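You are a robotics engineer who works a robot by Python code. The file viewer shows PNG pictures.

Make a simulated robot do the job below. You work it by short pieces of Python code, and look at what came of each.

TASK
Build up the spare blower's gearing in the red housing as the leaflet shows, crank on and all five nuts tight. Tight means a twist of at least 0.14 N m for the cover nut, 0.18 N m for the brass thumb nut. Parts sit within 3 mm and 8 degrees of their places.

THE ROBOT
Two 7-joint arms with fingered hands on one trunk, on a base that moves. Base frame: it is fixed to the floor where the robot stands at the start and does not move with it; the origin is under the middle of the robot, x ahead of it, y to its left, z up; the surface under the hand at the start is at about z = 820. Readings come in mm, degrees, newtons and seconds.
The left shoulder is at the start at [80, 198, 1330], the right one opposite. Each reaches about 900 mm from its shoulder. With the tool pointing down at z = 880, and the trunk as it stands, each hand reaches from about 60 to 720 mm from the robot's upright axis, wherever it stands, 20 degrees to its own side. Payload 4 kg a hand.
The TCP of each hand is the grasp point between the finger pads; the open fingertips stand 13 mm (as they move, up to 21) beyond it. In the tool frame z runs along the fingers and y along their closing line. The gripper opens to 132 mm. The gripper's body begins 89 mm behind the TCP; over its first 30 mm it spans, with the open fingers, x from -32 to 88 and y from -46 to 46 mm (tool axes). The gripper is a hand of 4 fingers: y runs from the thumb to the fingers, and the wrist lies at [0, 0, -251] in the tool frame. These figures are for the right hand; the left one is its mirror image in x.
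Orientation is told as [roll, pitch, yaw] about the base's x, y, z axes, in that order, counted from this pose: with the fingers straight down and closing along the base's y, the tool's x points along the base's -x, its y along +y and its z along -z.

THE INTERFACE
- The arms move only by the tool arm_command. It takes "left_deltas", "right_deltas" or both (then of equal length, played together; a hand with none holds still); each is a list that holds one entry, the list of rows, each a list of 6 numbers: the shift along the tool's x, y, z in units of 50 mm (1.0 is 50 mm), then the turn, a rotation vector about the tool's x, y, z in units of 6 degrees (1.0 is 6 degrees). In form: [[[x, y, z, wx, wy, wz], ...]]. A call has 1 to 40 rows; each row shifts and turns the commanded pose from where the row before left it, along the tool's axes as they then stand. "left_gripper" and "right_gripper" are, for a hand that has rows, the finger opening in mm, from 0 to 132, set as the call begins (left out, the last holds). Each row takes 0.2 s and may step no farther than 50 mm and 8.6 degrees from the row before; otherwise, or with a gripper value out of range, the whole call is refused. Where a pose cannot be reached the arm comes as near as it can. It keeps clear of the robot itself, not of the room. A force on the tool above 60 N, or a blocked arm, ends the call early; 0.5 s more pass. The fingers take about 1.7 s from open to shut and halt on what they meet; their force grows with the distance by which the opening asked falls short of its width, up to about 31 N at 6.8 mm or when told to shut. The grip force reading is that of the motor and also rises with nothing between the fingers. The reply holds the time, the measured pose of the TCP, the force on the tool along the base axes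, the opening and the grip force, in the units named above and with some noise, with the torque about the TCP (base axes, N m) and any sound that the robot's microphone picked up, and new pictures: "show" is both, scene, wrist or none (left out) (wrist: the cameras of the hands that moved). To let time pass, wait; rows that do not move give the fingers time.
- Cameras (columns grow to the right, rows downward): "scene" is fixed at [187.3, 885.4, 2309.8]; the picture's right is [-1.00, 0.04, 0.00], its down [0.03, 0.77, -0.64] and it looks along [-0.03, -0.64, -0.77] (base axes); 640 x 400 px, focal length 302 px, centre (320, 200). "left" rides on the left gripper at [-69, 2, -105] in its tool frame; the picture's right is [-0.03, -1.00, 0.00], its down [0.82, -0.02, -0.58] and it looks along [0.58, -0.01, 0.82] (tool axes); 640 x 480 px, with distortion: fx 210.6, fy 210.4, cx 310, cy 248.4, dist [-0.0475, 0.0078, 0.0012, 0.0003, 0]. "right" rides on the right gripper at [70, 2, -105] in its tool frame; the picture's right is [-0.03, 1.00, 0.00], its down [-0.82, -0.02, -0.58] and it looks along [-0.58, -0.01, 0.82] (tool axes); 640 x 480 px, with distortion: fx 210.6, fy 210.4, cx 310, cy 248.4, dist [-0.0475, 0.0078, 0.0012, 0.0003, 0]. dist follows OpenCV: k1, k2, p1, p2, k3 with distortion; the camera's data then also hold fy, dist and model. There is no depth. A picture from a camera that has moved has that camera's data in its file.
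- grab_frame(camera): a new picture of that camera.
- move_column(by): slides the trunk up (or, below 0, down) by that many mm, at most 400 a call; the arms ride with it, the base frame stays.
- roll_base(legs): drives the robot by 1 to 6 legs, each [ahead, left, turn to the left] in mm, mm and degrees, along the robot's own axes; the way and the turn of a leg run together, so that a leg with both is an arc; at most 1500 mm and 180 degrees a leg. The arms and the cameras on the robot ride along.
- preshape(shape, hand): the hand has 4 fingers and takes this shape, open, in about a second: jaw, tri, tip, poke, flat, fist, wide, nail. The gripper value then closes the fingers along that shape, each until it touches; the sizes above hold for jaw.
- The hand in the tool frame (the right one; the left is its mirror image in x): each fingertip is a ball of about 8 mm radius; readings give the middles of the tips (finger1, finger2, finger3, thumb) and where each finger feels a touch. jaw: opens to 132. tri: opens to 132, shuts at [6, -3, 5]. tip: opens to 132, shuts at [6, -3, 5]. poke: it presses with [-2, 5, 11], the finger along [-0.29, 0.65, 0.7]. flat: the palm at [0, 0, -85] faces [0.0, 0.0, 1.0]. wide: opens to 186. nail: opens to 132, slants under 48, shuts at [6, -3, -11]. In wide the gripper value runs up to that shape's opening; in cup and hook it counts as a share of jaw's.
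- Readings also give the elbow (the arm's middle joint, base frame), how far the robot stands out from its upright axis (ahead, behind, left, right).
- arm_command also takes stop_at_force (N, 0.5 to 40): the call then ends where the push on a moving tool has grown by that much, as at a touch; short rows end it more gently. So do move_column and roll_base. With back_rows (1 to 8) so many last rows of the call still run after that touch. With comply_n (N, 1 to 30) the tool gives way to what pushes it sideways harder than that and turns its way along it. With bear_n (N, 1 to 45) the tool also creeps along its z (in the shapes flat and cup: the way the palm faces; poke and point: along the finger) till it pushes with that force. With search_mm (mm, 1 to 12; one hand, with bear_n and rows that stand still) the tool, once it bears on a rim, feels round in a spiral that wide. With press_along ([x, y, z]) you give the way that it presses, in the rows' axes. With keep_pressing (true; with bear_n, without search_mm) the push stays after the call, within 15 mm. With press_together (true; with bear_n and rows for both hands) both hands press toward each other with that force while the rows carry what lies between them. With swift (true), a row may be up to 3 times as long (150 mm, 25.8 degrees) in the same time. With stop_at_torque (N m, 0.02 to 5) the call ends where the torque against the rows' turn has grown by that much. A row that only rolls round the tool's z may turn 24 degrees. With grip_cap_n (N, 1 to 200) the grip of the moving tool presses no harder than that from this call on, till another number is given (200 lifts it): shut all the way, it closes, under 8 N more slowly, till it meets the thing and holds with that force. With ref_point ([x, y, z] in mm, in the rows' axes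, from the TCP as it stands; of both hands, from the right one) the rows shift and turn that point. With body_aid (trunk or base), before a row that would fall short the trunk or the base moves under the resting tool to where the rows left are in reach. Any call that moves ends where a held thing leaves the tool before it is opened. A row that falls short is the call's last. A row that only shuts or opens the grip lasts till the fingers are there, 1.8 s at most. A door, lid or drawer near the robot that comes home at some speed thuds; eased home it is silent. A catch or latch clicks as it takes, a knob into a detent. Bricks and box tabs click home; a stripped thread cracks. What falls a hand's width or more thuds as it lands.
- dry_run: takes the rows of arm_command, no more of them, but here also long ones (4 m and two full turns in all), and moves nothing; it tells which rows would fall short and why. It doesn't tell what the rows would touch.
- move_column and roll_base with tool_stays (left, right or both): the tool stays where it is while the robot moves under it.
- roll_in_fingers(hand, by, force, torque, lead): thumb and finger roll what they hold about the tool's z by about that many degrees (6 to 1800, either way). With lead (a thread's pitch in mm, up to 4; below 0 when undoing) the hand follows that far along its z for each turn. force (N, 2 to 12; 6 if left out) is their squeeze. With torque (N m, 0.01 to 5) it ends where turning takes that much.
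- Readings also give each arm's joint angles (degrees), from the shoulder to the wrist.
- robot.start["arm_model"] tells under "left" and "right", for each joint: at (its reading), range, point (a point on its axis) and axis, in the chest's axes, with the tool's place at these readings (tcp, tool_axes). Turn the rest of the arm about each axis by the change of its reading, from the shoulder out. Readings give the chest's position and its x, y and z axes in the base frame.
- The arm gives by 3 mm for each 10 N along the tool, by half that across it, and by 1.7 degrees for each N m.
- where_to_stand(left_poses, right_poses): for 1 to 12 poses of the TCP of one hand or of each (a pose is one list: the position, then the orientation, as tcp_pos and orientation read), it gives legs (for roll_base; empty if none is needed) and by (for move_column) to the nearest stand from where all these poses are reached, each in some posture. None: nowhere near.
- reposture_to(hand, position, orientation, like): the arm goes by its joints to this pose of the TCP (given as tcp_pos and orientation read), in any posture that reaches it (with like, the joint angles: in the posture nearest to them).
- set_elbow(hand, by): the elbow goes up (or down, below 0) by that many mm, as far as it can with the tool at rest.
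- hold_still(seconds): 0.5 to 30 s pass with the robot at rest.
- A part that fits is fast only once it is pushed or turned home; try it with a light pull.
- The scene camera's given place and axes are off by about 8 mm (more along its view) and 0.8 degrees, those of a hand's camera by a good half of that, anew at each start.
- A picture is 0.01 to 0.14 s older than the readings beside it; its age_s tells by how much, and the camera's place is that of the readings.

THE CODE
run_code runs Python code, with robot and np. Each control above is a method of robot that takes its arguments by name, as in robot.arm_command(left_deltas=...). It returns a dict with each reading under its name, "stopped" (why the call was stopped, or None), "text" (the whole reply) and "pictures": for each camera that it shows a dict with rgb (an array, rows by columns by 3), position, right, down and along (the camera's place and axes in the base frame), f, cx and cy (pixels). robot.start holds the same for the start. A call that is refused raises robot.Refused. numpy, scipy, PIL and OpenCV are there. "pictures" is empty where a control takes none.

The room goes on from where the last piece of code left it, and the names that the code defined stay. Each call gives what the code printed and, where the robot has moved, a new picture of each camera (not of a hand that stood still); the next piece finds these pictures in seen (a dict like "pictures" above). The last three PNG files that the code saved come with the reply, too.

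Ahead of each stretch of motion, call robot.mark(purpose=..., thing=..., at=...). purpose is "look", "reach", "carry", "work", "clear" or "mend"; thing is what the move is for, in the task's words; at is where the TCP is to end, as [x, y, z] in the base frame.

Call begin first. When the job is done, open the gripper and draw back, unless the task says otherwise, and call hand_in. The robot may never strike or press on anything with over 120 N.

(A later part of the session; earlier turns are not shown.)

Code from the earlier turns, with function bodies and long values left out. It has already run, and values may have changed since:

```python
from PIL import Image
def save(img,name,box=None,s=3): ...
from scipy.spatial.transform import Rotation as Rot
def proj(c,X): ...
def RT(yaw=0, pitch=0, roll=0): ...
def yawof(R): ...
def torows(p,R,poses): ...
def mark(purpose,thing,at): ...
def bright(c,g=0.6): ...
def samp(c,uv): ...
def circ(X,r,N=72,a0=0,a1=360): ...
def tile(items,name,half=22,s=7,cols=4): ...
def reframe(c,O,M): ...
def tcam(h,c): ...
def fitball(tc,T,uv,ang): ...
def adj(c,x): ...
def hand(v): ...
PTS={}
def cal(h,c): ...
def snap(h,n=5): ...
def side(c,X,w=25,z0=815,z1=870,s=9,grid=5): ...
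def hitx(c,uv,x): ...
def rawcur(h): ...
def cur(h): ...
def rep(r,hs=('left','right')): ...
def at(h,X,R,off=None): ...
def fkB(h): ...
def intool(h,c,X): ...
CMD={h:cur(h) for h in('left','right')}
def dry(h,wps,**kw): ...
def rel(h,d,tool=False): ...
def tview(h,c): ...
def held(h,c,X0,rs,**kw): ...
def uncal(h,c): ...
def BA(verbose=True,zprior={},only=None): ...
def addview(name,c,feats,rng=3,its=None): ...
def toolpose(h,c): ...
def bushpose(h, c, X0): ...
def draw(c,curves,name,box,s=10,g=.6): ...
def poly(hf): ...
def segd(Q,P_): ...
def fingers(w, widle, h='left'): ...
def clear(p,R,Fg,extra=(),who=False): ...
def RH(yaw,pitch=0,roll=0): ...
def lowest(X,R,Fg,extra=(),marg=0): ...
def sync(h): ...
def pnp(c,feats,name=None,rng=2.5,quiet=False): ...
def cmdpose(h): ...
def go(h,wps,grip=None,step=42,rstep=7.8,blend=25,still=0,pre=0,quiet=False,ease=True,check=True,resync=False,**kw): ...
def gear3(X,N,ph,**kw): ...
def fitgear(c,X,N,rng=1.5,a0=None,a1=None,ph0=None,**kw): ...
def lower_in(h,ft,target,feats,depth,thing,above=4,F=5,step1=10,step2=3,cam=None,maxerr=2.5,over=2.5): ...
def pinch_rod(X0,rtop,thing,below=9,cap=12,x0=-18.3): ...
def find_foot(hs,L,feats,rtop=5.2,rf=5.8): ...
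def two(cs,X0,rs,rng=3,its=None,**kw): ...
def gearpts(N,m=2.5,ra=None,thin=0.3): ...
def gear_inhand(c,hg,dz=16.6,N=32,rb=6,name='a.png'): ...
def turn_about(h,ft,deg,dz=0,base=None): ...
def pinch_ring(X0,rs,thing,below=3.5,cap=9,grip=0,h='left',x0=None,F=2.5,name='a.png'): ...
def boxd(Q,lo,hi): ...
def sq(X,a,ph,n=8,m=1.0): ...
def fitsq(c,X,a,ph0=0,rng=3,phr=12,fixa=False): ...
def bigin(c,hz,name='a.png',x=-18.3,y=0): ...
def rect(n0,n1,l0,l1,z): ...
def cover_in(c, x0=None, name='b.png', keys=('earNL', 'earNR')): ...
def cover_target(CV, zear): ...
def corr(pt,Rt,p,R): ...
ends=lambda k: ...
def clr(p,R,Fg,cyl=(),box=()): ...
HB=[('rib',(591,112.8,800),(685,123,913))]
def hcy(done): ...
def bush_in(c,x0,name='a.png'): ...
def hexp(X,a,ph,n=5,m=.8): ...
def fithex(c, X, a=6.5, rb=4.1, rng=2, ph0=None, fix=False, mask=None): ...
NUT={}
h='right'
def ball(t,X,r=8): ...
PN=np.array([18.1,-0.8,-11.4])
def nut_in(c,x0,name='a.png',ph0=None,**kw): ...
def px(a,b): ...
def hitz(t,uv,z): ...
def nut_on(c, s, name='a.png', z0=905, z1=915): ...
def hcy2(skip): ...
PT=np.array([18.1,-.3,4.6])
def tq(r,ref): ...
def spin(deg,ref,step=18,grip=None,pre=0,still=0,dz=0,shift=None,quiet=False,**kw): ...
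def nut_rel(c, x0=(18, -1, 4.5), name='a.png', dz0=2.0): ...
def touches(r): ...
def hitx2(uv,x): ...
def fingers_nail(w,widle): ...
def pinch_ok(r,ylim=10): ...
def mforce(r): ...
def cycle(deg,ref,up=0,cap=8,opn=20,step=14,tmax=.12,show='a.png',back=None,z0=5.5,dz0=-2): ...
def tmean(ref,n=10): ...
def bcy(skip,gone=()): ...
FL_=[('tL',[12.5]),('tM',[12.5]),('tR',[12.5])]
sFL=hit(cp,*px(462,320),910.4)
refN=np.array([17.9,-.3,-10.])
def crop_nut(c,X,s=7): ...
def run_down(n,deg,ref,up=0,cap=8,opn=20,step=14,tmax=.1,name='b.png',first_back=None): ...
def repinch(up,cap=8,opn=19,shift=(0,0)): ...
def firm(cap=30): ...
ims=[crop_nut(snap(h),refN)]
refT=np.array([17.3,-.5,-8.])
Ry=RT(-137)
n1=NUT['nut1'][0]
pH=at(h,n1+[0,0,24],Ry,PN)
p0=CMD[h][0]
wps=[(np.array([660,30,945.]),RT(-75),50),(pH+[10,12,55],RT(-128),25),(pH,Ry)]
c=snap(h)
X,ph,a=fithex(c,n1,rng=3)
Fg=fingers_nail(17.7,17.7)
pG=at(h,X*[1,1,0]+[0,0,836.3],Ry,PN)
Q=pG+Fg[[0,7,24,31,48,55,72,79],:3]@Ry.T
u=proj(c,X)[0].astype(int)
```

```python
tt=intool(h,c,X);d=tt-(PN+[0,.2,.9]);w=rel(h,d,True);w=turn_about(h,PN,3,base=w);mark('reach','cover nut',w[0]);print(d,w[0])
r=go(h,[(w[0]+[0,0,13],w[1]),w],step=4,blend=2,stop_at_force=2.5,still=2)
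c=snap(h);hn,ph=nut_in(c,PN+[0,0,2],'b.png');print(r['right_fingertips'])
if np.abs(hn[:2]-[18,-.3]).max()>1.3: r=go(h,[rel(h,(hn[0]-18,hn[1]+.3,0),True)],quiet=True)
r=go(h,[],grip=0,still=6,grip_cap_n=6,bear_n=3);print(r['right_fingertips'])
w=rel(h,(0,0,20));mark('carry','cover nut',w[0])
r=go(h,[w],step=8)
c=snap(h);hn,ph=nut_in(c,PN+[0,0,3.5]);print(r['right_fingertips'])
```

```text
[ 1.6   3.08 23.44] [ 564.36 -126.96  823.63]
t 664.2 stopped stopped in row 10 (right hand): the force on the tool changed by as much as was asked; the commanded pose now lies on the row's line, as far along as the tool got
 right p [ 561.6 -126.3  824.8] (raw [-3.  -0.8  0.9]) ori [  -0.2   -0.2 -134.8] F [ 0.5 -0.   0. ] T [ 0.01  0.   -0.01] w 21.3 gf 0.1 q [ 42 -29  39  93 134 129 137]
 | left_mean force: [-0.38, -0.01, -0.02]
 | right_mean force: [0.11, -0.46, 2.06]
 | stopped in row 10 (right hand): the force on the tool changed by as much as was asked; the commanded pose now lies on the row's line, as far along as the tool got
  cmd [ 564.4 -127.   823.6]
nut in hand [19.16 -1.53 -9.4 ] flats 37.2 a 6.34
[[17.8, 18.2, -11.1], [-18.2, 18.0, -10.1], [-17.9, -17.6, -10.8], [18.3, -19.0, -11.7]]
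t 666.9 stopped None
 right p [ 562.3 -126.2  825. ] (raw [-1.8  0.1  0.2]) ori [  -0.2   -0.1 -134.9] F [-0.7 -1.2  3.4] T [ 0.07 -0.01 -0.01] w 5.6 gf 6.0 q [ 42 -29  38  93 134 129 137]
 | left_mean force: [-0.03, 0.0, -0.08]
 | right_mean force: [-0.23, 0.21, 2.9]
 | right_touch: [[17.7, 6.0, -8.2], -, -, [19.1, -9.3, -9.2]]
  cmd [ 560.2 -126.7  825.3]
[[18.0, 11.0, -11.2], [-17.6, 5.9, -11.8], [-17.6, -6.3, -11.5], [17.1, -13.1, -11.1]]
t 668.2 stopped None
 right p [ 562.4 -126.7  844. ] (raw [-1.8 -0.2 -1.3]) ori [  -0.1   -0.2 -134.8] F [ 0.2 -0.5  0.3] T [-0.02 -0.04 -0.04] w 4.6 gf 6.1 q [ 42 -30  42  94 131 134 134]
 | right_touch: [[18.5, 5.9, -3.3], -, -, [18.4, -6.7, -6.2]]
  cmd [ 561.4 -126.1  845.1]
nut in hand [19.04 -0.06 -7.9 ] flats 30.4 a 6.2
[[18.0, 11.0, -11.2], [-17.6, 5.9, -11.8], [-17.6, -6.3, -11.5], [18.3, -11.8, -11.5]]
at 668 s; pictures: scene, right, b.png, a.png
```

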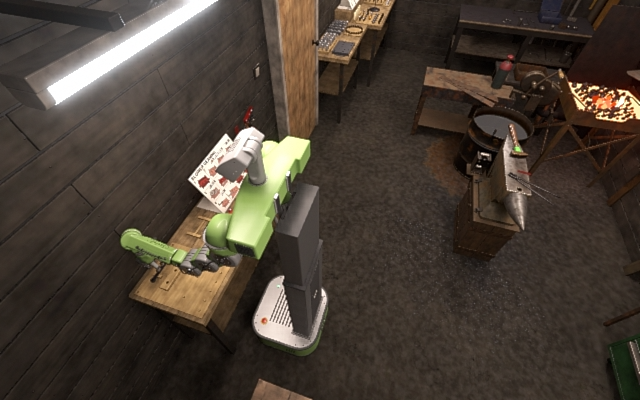

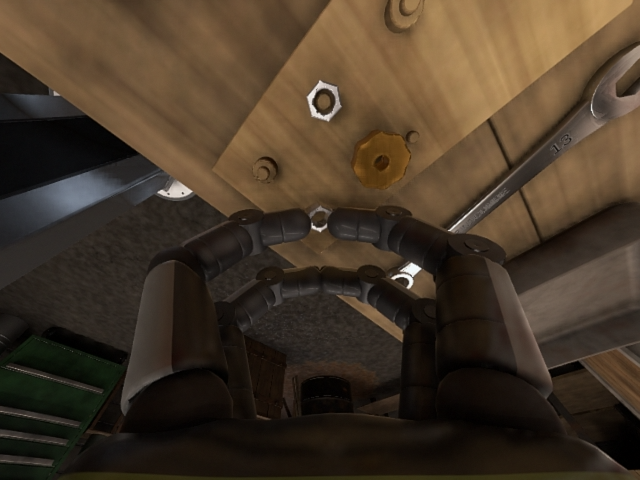

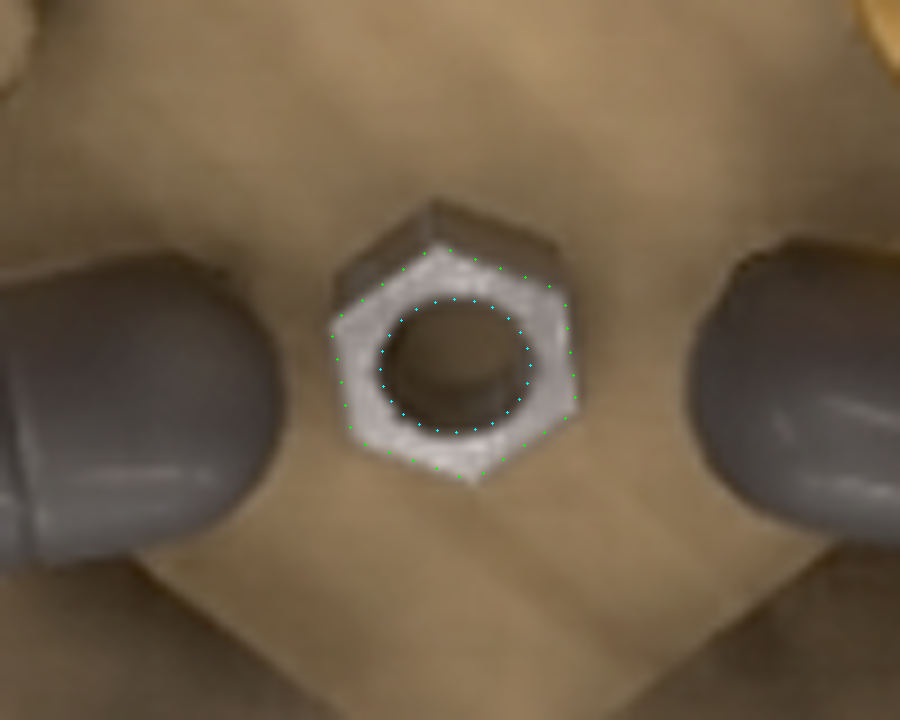

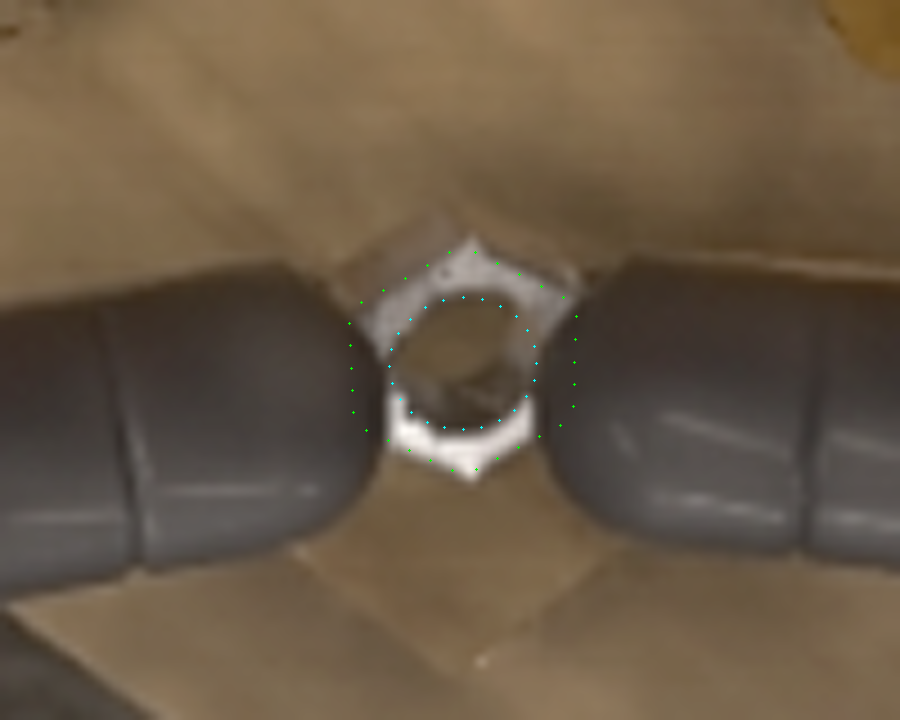

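```python
hn=np.array([18.6,.2,-7.2]);ax=np.array([-.8,-1.75,6.2]);ax/=np.linalg.norm(ax);fn=hn+6.4*ax
def lean(R,ax,k=.7):
    v=np.cross([0,0,1.],ax);ang=np.arcsin(np.linalg.norm(v));return R@Rot.from_rotvec(-v/np.linalg.norm(v)*ang*k).as_matrix()
Rn=lean(RT(90),ax);print(Rn@ax,yawof(Rn))
pT=at(h,PTS['studNL']+[0,0,15],Rn,fn);print(pT)
wps=[(np.array([565,-115,930.]),RT(-118),30),(np.array([565,0,950.]),RT(-45),40),(np.array([560,140,950.]),RT(45),30),(pT+[-2,-8,14],lean(RT(84),ax),10),(pT,Rn)]
dry(h,wps)
print(clr(at(h,PTS['studNL']-[0,0,3.5],Rn,fn),Rn,fingers_nail(12.5,6),hcy2('studNL')+[('plate',(638,151),66,899.5)],HB),clr(at(h,PTS['studNL']-[0,0,3.5],Rn,fn),Rn,fingers_nail(18,18),hcy2('studNL')+[('plate',(638,151),66,899.5)],HB))
```

```text
[ 0.08  0.04 -1.  ] [11.    4.99 90.48]
[572.84 205.86 923.03]
31 rows: right hand would fall short: row 7, 8, 9, 10, 11, 13 (row 7: the arm would meet the robot's body; short by 12.0 mm and 8.0 degrees; another posture of the arm reaches the last pose; with body_aid the robot looks for a place from which the rows are in reach)
(np.float64(7.0), 'plate') (np.float64(5.9), 'plate')
at 668 s; pictures: scene
```

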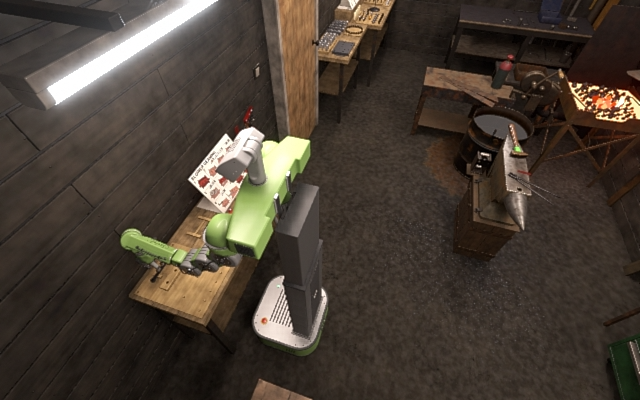

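```python
def dryw(wps):
    p0,R0_=CMD[h];rows=torows(p0,R0_,[(w[0],w[1]) for w in wps]);t=robot.dry_run(**{h+'_deltas':[rows]})['text'];print(len(rows),t.split('\n')[0])
for nn,z in ((600,935),(620,948),(650,950)):
    wps=[(np.array([585,-110,915.]),RT(-120),30),(np.array([nn,-10,z]),RT(-50),40),(np.array([nn,120,max(z,948)]),RT(35),30),(pT+[6,-4,16],lean(RT(84),ax),10),(pT,Rn)]
    dry(h,wps)
pre=[(np.array([600,-100,915.]),RT(-110)),(np.array([650,0,950.]),RT(-50)),(np.array([650,120,950.]),RT(20))]
XN=PTS['studNL']*[1,1,0]+[0,0,911]
dryw(pre+[(at(h,XN,RT(y),PN),RT(y)) for y in (90,120,150,180,195,210,225,235)])
dryw(pre+[(at(h,XN,RT(y),PN),RT(y)) for y in (90,60,45)])
XR=PTS['studNR']*[1,1,0]+[0,0,911]
dryw(pre[:2]+[(at(h,XR,RT(y),PT),RT(y)) for y in (0,40,70,100,130,160,190,205)])
dryw(pre[:2]+[(at(h,XR,RT(y),PT),RT(y)) for y in (-60,-90,-120,-140,-160)])
```

```text
31 rows: right hand would fall short: row 12, 14, 15, 16, 17, 18, 19 (row 12: the arm would meet the robot's body; short by 12.0 mm and 8.0 degrees; another posture of the arm reaches the last pose; with body_aid the robot looks for a place from which the rows are in reach)
31 rows: right hand would fall short: row 13, 14, 15, 16, 18 (row 13: the arm would meet the robot's body; short by 11.0 mm and 8.0 degrees; another posture of the arm reaches the last pose; with body_aid the robot looks for a place from which the rows are in reach)
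31 rows: every row is in reach
11 every row is in reach
6 every row is in reach
10 right hand would fall short: row 8, 9, 10 (row 8: the arm would meet the robot's body; short by 10.0 mm and 30.0 degrees; another posture of the arm reaches the last pose; with body_aid the robot looks for a place from which the rows are in reach)
7 every row is in reach
at 668 s; pictures: scene
```

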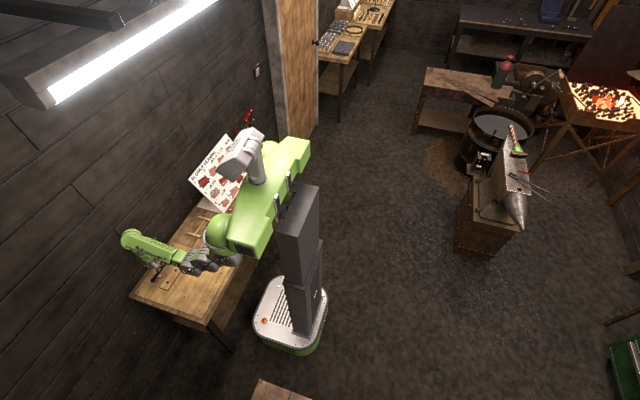

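```python
print(wps)
print(cur('right'),cur('left'))
print(hn,ax,fn,pT)
```

```text
[(array([ 585., -110.,  915.]), array([[ 0.5 ,  0.87,  0.  ],
       [ 0.87, -0.5 ,  0.  ],
       [ 0.  ,  0.  , -1.  ]]), 30), (array([650, -10, 950]), array([[-0.64,  0.77,  0.  ],
       [ 0.77,  0.64,  0.  ],
       [ 0.  ,  0.  , -1.  ]]), 40), (array([650, 120, 950]), array([[-0.82, -0.57,  0.  ],
       [-0.57,  0.82,  0.  ],
       [ 0.  ,  0.  , -1.  ]]), 30), (array([578.84, 201.86, 939.03]), array([[-0.1 , -0.98, -0.2 ],
       [-0.99,  0.11, -0.07],
       [ 0.09,  0.19, -0.98]]), 10), (array([572.84, 205.86, 923.03]), array([[ 0.01, -0.98, -0.19],
       [-1.  ,  0.01, -0.09],
       [ 0.09,  0.19, -0.98]]))]
(array([ 562.38, -126.74,  844.04]), array([[ 0.7 ,  0.71, -0.  ],
       [ 0.71, -0.7 , -0.  ],
       [-0.  , -0.  , -1.  ]])) (array([879.79, 466.62, 905.33]), array([[-0.01,  1.  ,  0.  ],
       [ 1.  ,  0.01,  0.  ],
       [ 0.  ,  0.  , -1.  ]]))
[18.6  0.2 -7.2] [-0.12 -0.27  0.96] [17.81 -1.53 -1.09] [572.84 205.86 923.03]
at 668 s; pictures: none, as the robot has not moved
```

```python
h='right'
mark('carry','cover nut',pT)
r=go(h,wps,still=1)
c=snap(h);save(bright(c,.7),'a.png',(170,120,450,380),3)
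print(touches(r),r[h+'_width'])
X,ph=nut_in(c,hn,'b.png')
```

```text
t 674.8 stopped None
 right p [574.  205.3 923.2] (raw [-2.3  0.9 -0.7]) ori [10.8  4.8 90.2] F [ 0.5 -0.1  0. ] T [ 0.01  0.01 -0.01] w 4.1 gf 5.6 q [-31 -47  87  64 116 154 -33]
 | right_touch: [[18.4, 5.2, -4.4], -, -, [19.0, -6.5, -5.8]]
  cmd [572.8 205.9 923. ]
Traceback (most recent call last):
  File "code211", line 4, in <module>
    c=snap(h);save(bright(c,.7),'a.png',(170,120,450,380),3)
              ~~~~^^^^^^^^^^^^^^^^^^^^^^^^^^^^^^^^^^^^^^^^^^
  File "code1", line 11, in save
    img=img[box[1]:box[3],box[0]:box[2]]
        ~~~^^^^^^^^^^^^^^^^^^^^^^^^^^^^^
KeyError: (slice(120, 380, None), slice(170, 450, None))
at 675 s; pictures: scene, right
```

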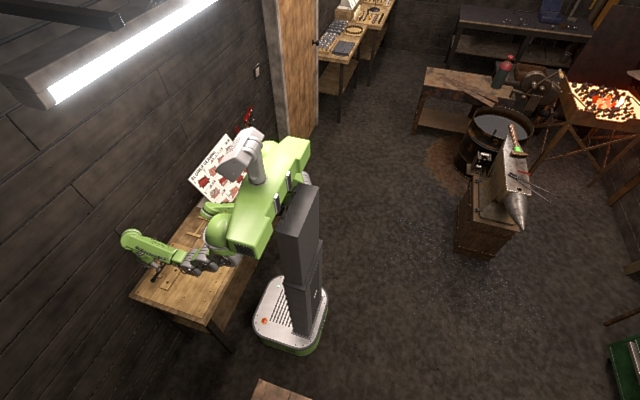

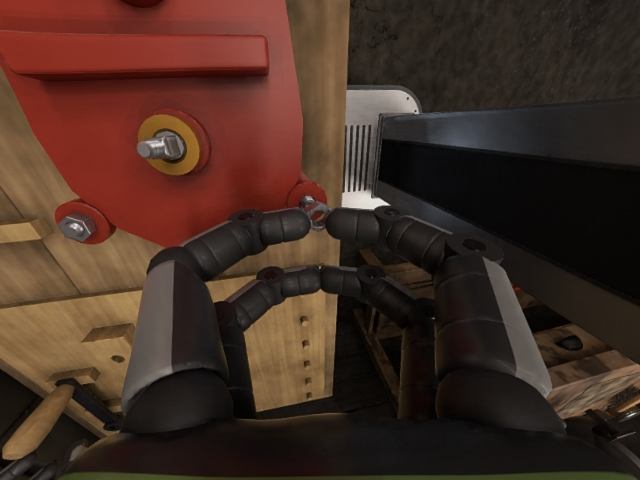

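```python
save(bright(c,.7)['rgb'],'a.png',(270,160,370,250),9)
X,ph=nut_in(c,hn,'b.png')
PTS['nFL']=np.array([702.3,187.5,910.9])
c2,o=pnp(c,[('tL',[12.5]),('studNL',[3.1]),('nFL',[3.1])],name='c.png')
p,R=toolpose(h,c2);print(p,p+R@fn,PTS['studNL'])
```

```text
nut in hand [18.71 -0.69 -7.2 ] flats 37.5 a 6.54
pnp shift [-1.09  1.09  1.45] rot [-0.06 -0.04 -0.04] {'tL': [5.3, -1.3], 'studNL': [-0.4, 0.1], 'nFL': [-0.2, 1.3]}
[573.02 206.54 924.7 ] [574.78 188.86 926.97] [574.7  188.2  910.35]
at 675 s; pictures: a.png, b.png, c.png
```

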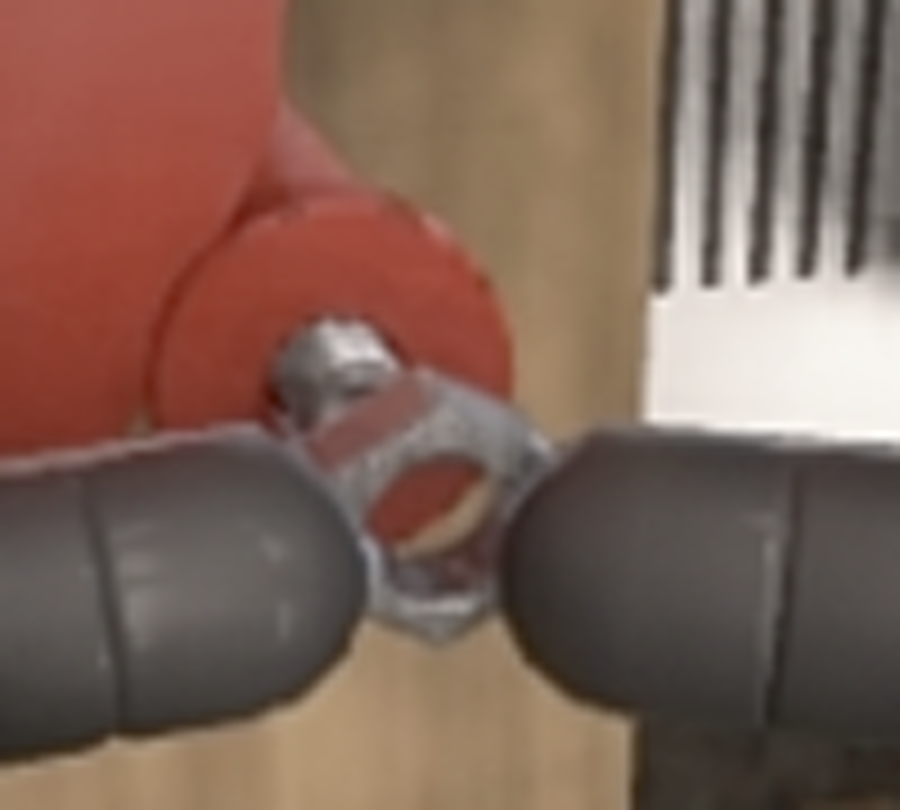

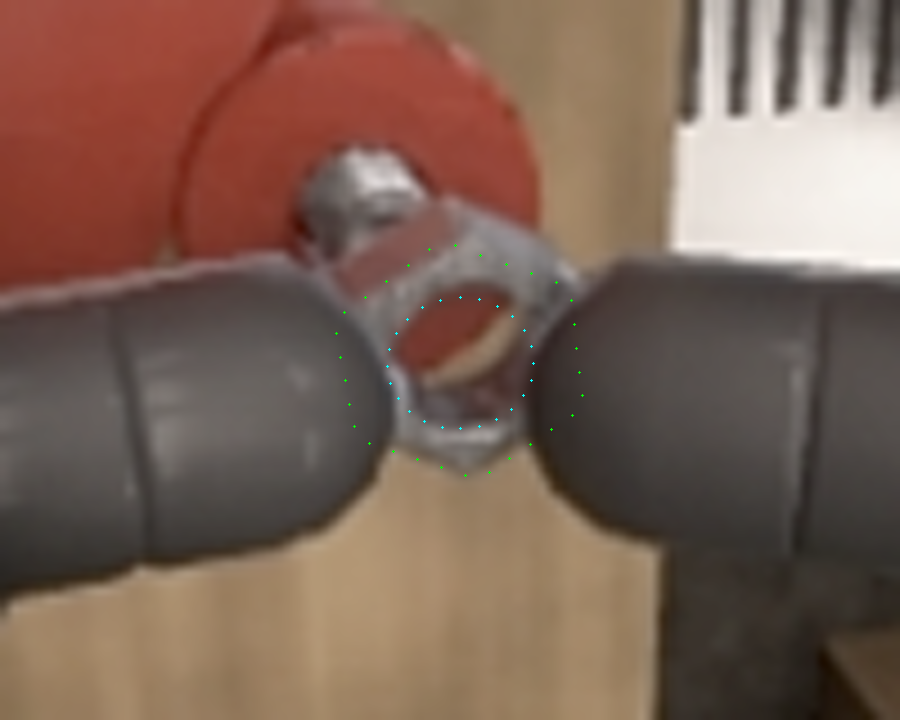

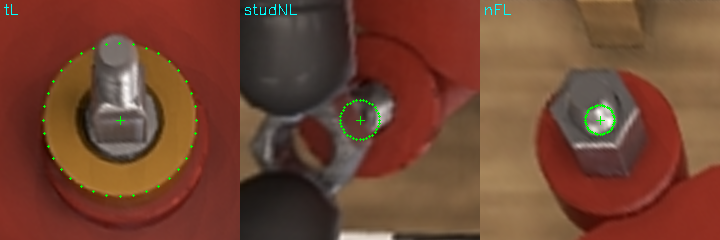

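```python
PTS['eNL']=np.append(PTS['studNL'][:2],900.9);PTS['eFL']=np.append(PTS['studFL'][:2],900.9)
c2,o=pnp(c,[('tL',[12.5]),('eNL',[13],dict(a0=180,a1=370)),('eFL',[13],dict(a0=-90,a1=150))],name='c.png',rng=3.5)
p,R=toolpose(h,c2);print(p,p+R@fn,PTS['studNL'])
draw(c2,[circ(PTS['eNL'],13),circ(PTS['eNL'],3.9,24),circ(PTS['studNL'],3.1,24)],'a.png',(270,160,370,250),9,.7)
```

```text
pnp shift [-1.87  0.99 -2.07] rot [ 0.    0.06 -0.02] {'tL': [0.2, -0.1], 'eNL': [-0.2, -0.1], 'eFL': [0.1, 0.2]}
[572.02 206.33 921.17] [573.8  188.66 923.45] [574.7  188.2  910.35]
at 675 s; pictures: c.png, a.png
```

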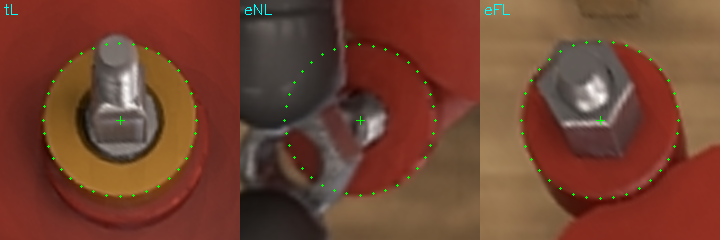

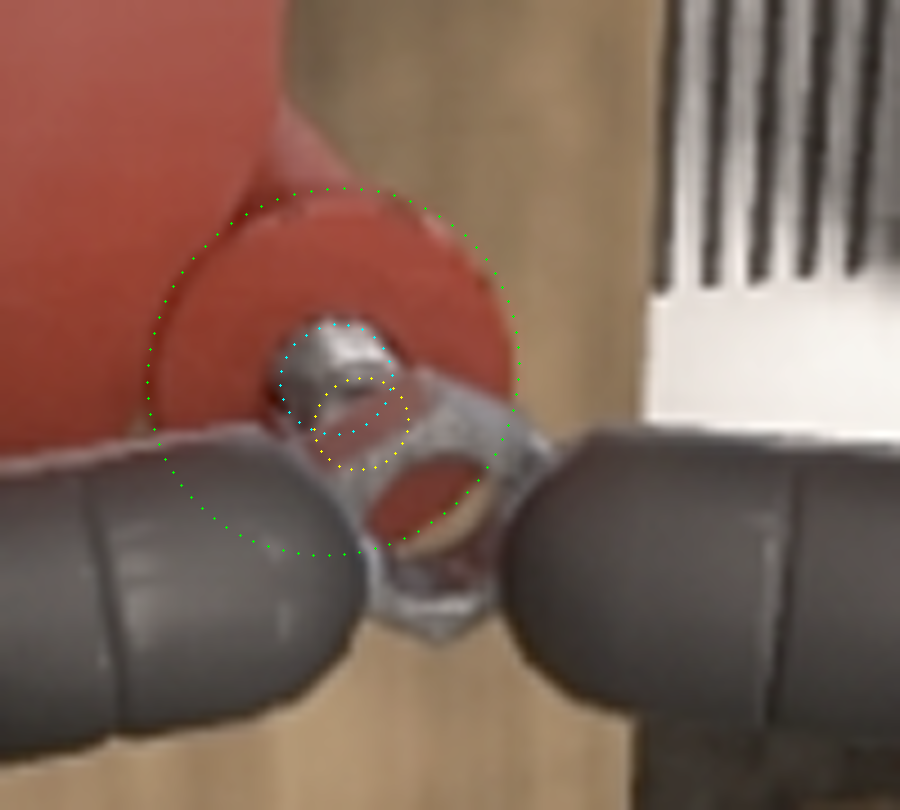

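```python
FE=[('tL',[12.5]),('eNL',[13],dict(a0=200,a1=360)),('eFL',[13],dict(a0=-90,a1=150))]
fn=np.array([17.9,-1.9,-1.1])
r,c=lower_in(h,fn,PTS['studNL'],FE,3.5,'cover nut',above=3,F=3,cam=c2,step1=6,step2=2,over=1.5)
draw(c,[circ(PTS['eNL'],13),circ(PTS['studNL'],3.1,24)],'a.png',(270,170,370,260),9,.7)
```

```text
t 675.9 stopped None
 right p [575.3 207.2 912.6] (raw [-1.1 -1.6 -1.9]) ori [10.9  4.9 90.6] F [ 0.8  0.4 -0.1] T [-0.03  0.01 -0.03] w 4.1 gf 6.0 q [-31 -45  84  64 118 152 -32]
 | right_touch: [[19.4, 5.5, -4.3], -, -, [18.7, -7.1, -6.3]]
  cmd [573.4 205.5 913. ]
pnp shift [-2.42 -1.21 -1.23] rot [ 0.06  0.09 -0.04] {'tL': [-0.1, 0.4], 'eNL': [0.2, -1.2], 'eFL': [0.1, -0.0]}
foot [574.98 188.16 913.62] err [-0.28  0.04 -3.27]
t 677.7 stopped stopped in row 5 (right hand): the force on the tool changed by as much as was asked; the commanded pose now lies on the row's line, as far along as the tool got
 right p [575.1 205.  907.2] (raw [-2.7  0.5 -2. ]) ori [11.   4.8 90.6] F [-0.1  0.7 -0.2] T [ 0.04 -0.01  0.02] w 4.0 gf 6.0 q [-31 -45  82  65 118 151 -32]
 | right_touch: [[18.0, 6.1, -3.8], -, -, [17.7, -6.6, -4.0]]
 | stopped in row 5 (right hand): the force on the tool changed by as much as was asked; the commanded pose now lies on the row's line, as far along as the tool got
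  cmd [573.1 205.5 904.7]
pnp shift [-2.21  1.21 -1.78] rot [ 0.01  0.03 -0.11] {'tL': [0.3, 0.2], 'eNL': [-0.1, -2.2], 'eFL': [-0.0, 0.3]}
foot now [575.12 188.45 907.61] depth 2.7
at 678 s; pictures: scene, right, a.png
```

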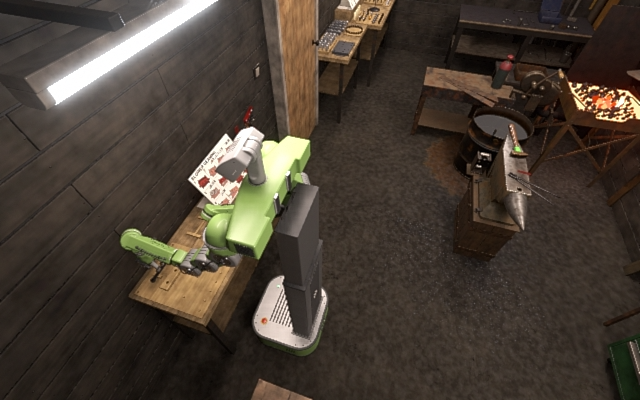

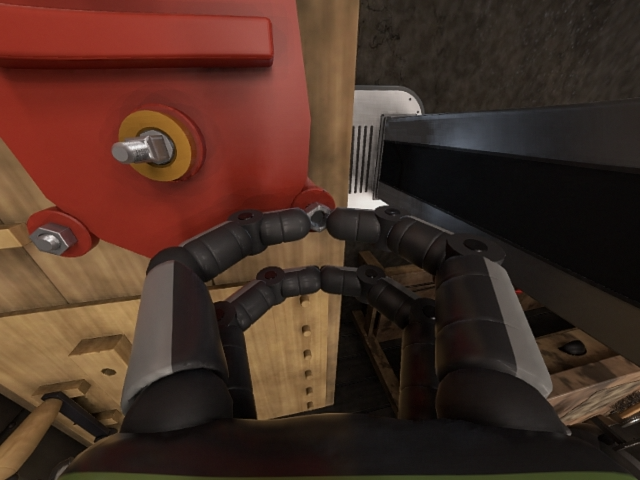

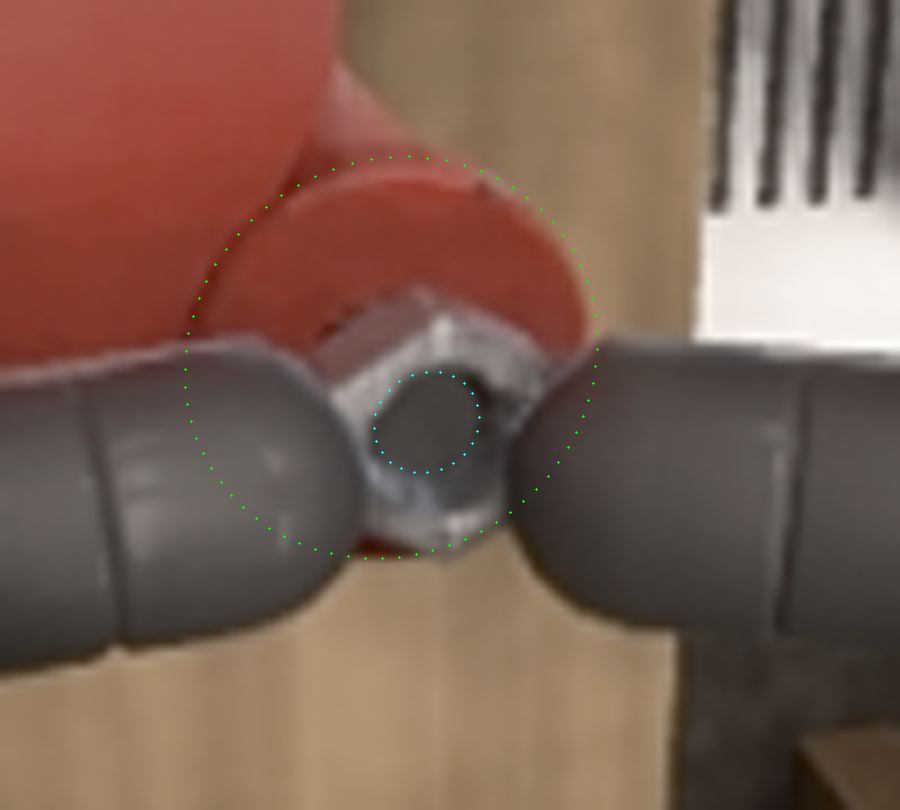

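```python
p,R=toolpose(h,c);offs=CMD[h][0]-p;print(offs)
offs[2]=-1.2
sNL=PTS['studNL']
def over(s,yaw,z,x0=17.9): return (at(h,(s[0],s[1],z),RT(yaw),(x0,-.3,0))+offs,RT(yaw))
wps=[over(sNL,y,z)+(3,) for y,z in((105,905),(125,904),(145,903.5),(165,903.5),(185,903.5),(205,903.5))]+[over(sNL,225,903.5)]
mark('reach','cover nut',wps[-1][0])
r=go(h,wps,grip=22,pre=2,still=1,stop_at_force=6)
c=snap(h);save(bright(c,.7)['rgb'],'a.png',(270,170,370,260),9)
nut_rel(c,(17.9,-.3,-9.5),'b.png',dz0=3)
```

```text
[ 0.93 -0.92  0.8 ]
t 683.4 stopped None
 right p [564.2 174.6 901.5] (raw [-1.5  0.3  0.2]) ori [  -0.2   -0.1 -134.9] F [1.4 0.3 0.2] T [ 0.02  0.01 -0.01] w 21.7 gf 0.0 q [ -27  -57   72   90  131  133 -157]
  cmd [563.2 174.4 902.3]
nut [17.24 -0.68 -9.5 ] flats 13.6 stud [17.23 -0.87 -6.14] nut top above stud tip 3.36
at 683 s; pictures: scene, right, a.png, b.png
```

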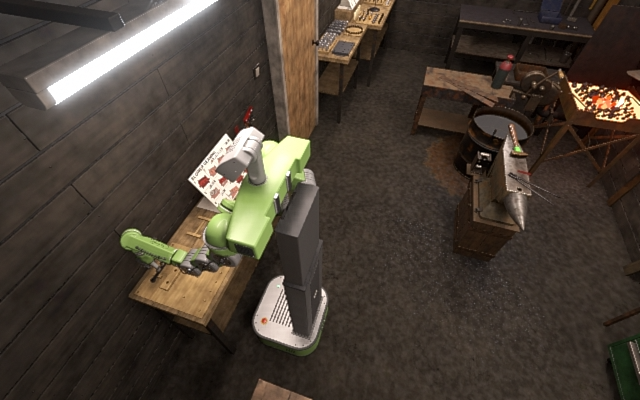

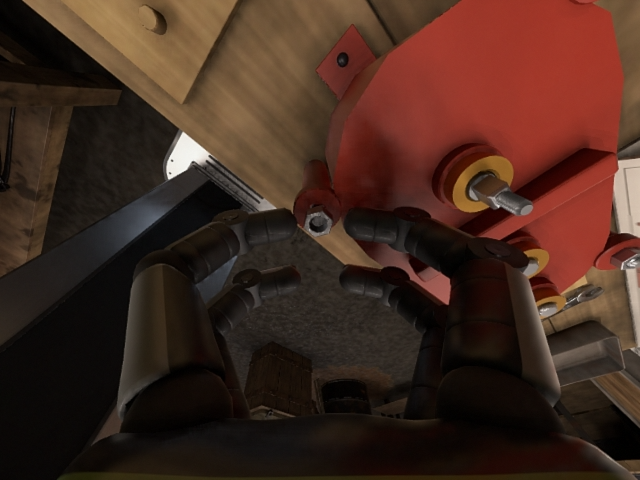

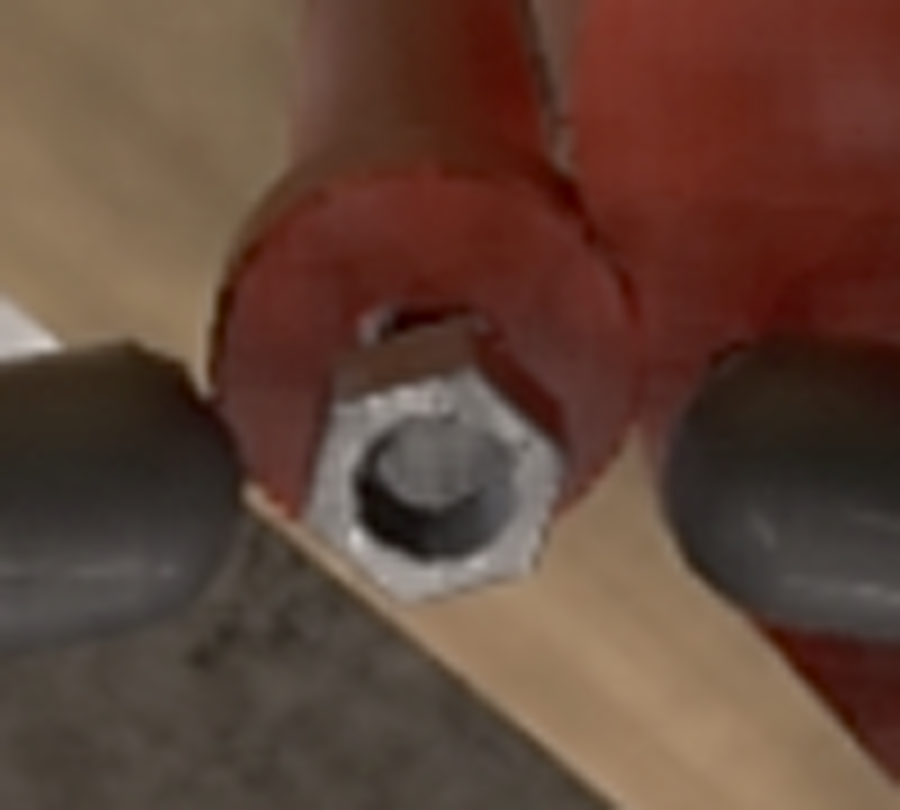

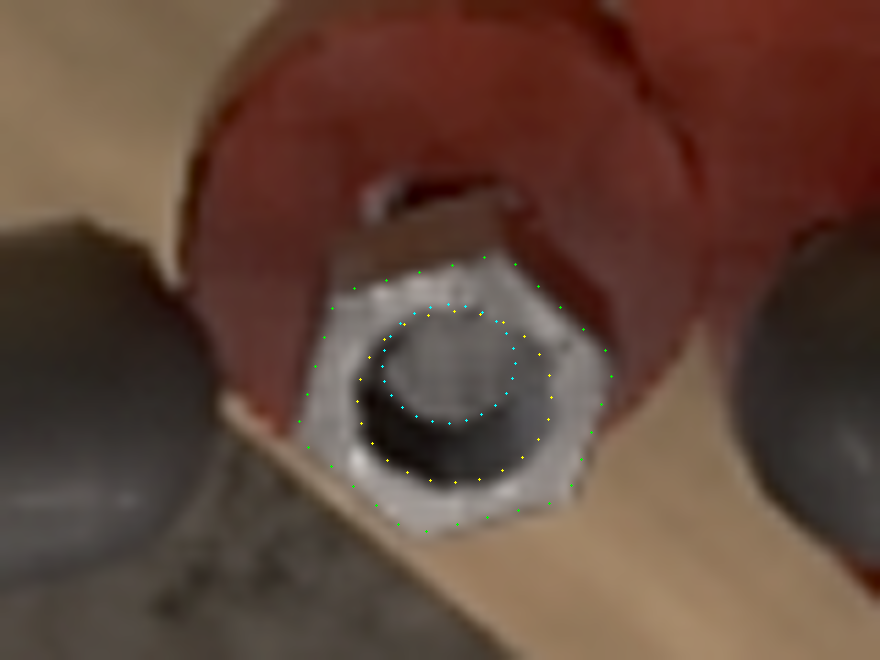

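```python
mark('work','cover nut',over(sNL,45,903)[0])
r=go(h,[],grip=0,still=3,grip_cap_n=8,quiet=True);print('pinch',touches(r),r[h+'_width'],mforce(r),pinch_ok(r))
if pinch_ok(r):
    r=spin(178,refN,step=8.4,bear_n=2,stop_at_torque=.12,still=1)
    c=snap(h);print(nut_rel(c,(17.9,-.3,-9.5),'b.png',dz0=2.5))
```

```text
pinch  [[19.6, 5.8, -11.2], -, -, [16.8, -8.2, -11.1]] 4.0 [-0.1  0.1 -0.1] True
t 690.2 stopped None
 right p [587.4 199.2 900.1] (raw [-0.1  1.4 -0.7]) ori [ 0.1 -0.3 46.8] F [-0.4  2.5  1.5] T [-0.02  0.03 -0.01] w 2.9 gf 8.1 q [-29 -28  39 106 112 158   5]
 | right_touch: [[18.0, 6.6, -11.8], -, -, [17.8, -5.8, -12.2]]
  torque on the axis 0.025
nut [17.85 -0.12 -9.5 ] flats 28.6 stud [17.81 -1.83 -8.97] nut top above stud tip 0.53
(array([17.85, -0.12, -9.5 ]), np.float64(28.645483395290228), np.float64(0.5295552991507151))
at 690 s; pictures: scene, right, b.png
```

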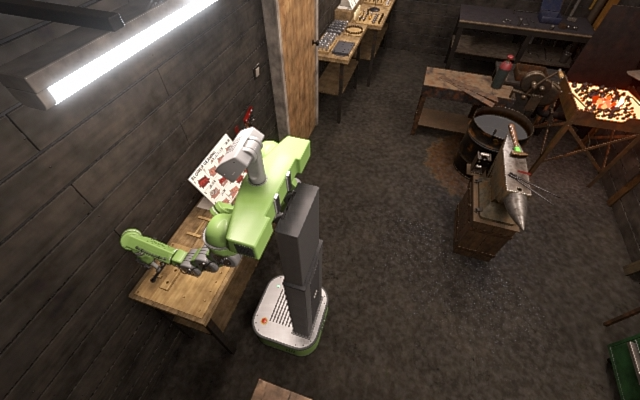

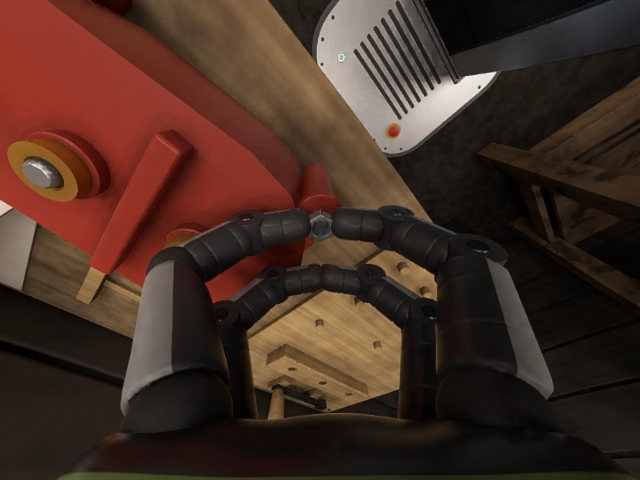

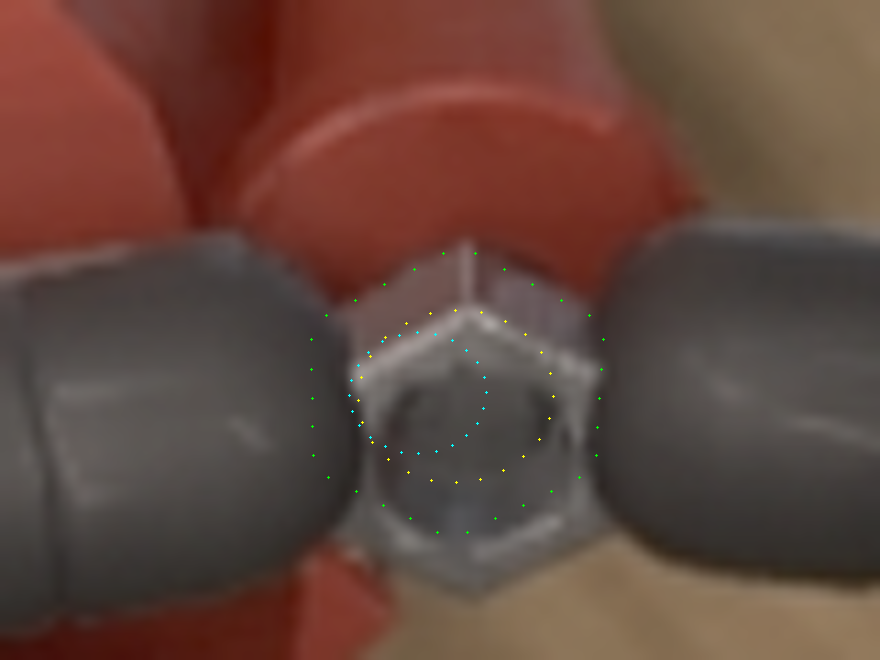

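```python
r=run_down(4,178,refN,up=.6,cap=8,opn=20,step=16)
```

```text
0 pinch  [[18.0, 4.8, -11.5], -, -, [17.9, -7.4, -10.8]] 5.5 [ 0.1 -0.1  0.4]
   end  [[18.2, 6.0, -10.0], -, -, [19.0, -7.4, -11.4]] F [ 0.5  1.9 -0.9] T -0.024 z 899.3 yaw 47 None
1 pinch  [[17.7, 4.4, -10.5], -, -, [18.5, -9.2, -11.5]] 4.7 [ 0.5 -0.2 -0. ]
   end  [[18.6, 5.4, -9.2], -, -, [19.2, -7.7, -11.2]] F [-0.6  3.1  0.3] T -0.045 z 899.6 yaw 47 None
2 pinch  [[17.3, 4.5, -11.4], -, -, [19.1, -7.2, -10.9]] 4.3 [ 0.5 -0.1  0.4]
   end  [[18.0, 5.3, -11.1], -, -, [19.6, -7.0, -12.4]] F [-3.1  2.5  0.6] T 0.011 z 898.9 yaw 47 None
3 pinch  [[18.0, 4.8, -11.6], -, -, [18.4, -8.7, -11.0]] 5.5 [-0.  -0.2  0.2]
   end  [[19.0, 6.5, -9.5], -, -, [19.4, -7.1, -10.9]] F [-0.9  4.2  1. ] T -0.017 z 899.5 yaw 47 None
at 723 s; pictures: scene, b.png
```

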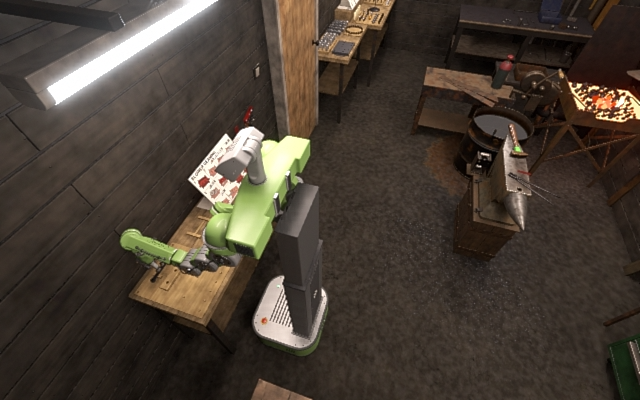

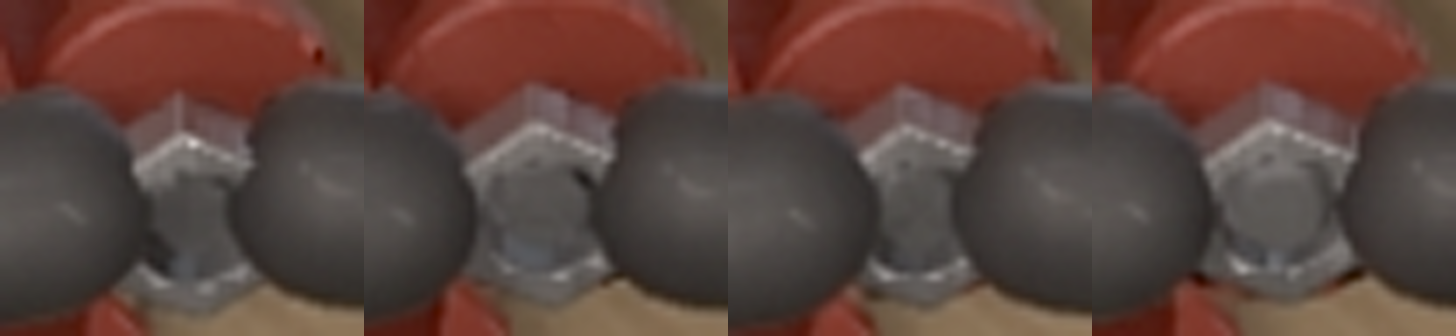

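```python
r=run_down(4,178,refN,up=.6,cap=8,opn=20,step=16)
```

```text
0 pinch  [[18.2, 4.4, -9.8], -, -, [19.1, -8.3, -11.2]] 3.9 [ 0.3 -0.5  0. ]
   end  [[17.1, 5.1, -10.0], -, -, [18.7, -8.2, -10.6]] F [-1.4  3.8  0.5] T 0.063 z 901.3 yaw 47 None
1 pinch  [[18.5, 6.1, -10.0], -, -, [19.1, -6.4, -10.3]] 4.5 [ 0.3 -0.2  0.4]
   end  [[18.3, 6.0, -8.7], -, -, [18.6, -7.4, -8.9]] F [0.5 0.8 1.2] T 0.003 z 900.8 yaw 47 None
2 pinch  [[18.0, 5.1, -7.3], -, -, [18.7, -8.6, -9.0]] 5.2 [ 0.  -0.2  0.2]
   end  [[17.0, 6.6, -5.6], -, -, [19.8, -8.0, -7.9]] F [-2.   1.8  1.7] T -0.011 z 901.3 yaw 47 None
3 pinch  [[17.9, 6.8, -5.4], -, -, [19.9, -8.4, -6.3]] 4.9 [ 0.5 -0.5  0.3]
   end  [[17.3, 5.2, -5.9], -, -, [19.6, -8.3, -6.0]] F [-0.9  0.4  1.2] T 0.007 z 901.6 yaw 47 None
at 756 s; pictures: scene, b.png
```

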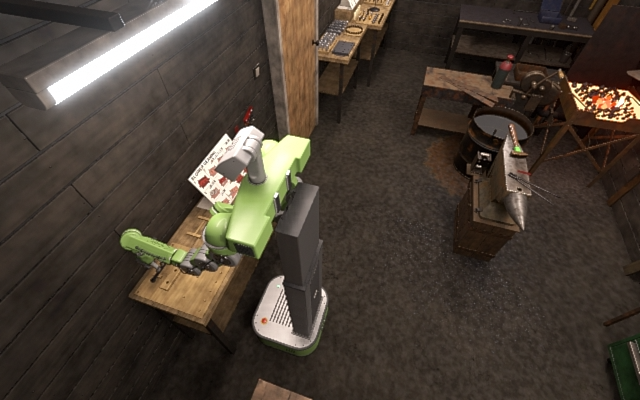

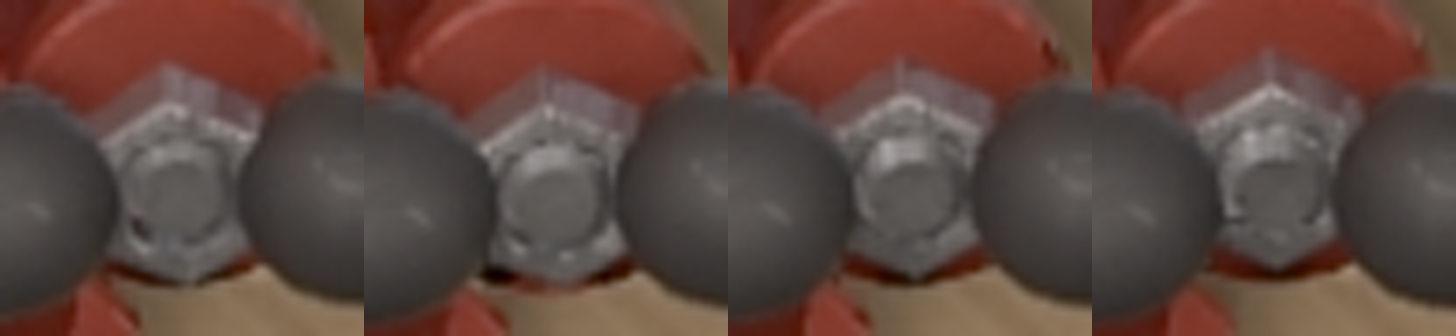

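```python
r=run_down(2,178,refN,up=-1.5,cap=10,opn=20,step=12,tmax=.09)
c=snap(h);print(nut_rel(c,(17.9,-.3,-7.5),'a.png',dz0=-3.2))
```

```text
0 pinch  [[17.4, 5.6, -7.0], -, -, [19.4, -6.3, -5.6]] 2.3 [-0.1 -0.1  0.3]
   end  [[16.4, 5.0, -7.5], -, -, [17.9, -5.8, -8.3]] F [-3.2 -3.   1.3] T 0.018 z 898.5 yaw 63 stopped in row 16 (right hand): the torque grew by the amount asked; the commanded pose is now the measured one
nut [15.7  -1.88 -7.5 ] flats 22.8 stud [ 15.76  -0.57 -12.89] nut top above stud tip -5.39
(array([15.7 , -1.88, -7.5 ]), np.float64(22.753977703370673), np.float64(-5.388992691274012))
at 764 s; pictures: scene, right, b.png, a.png
```

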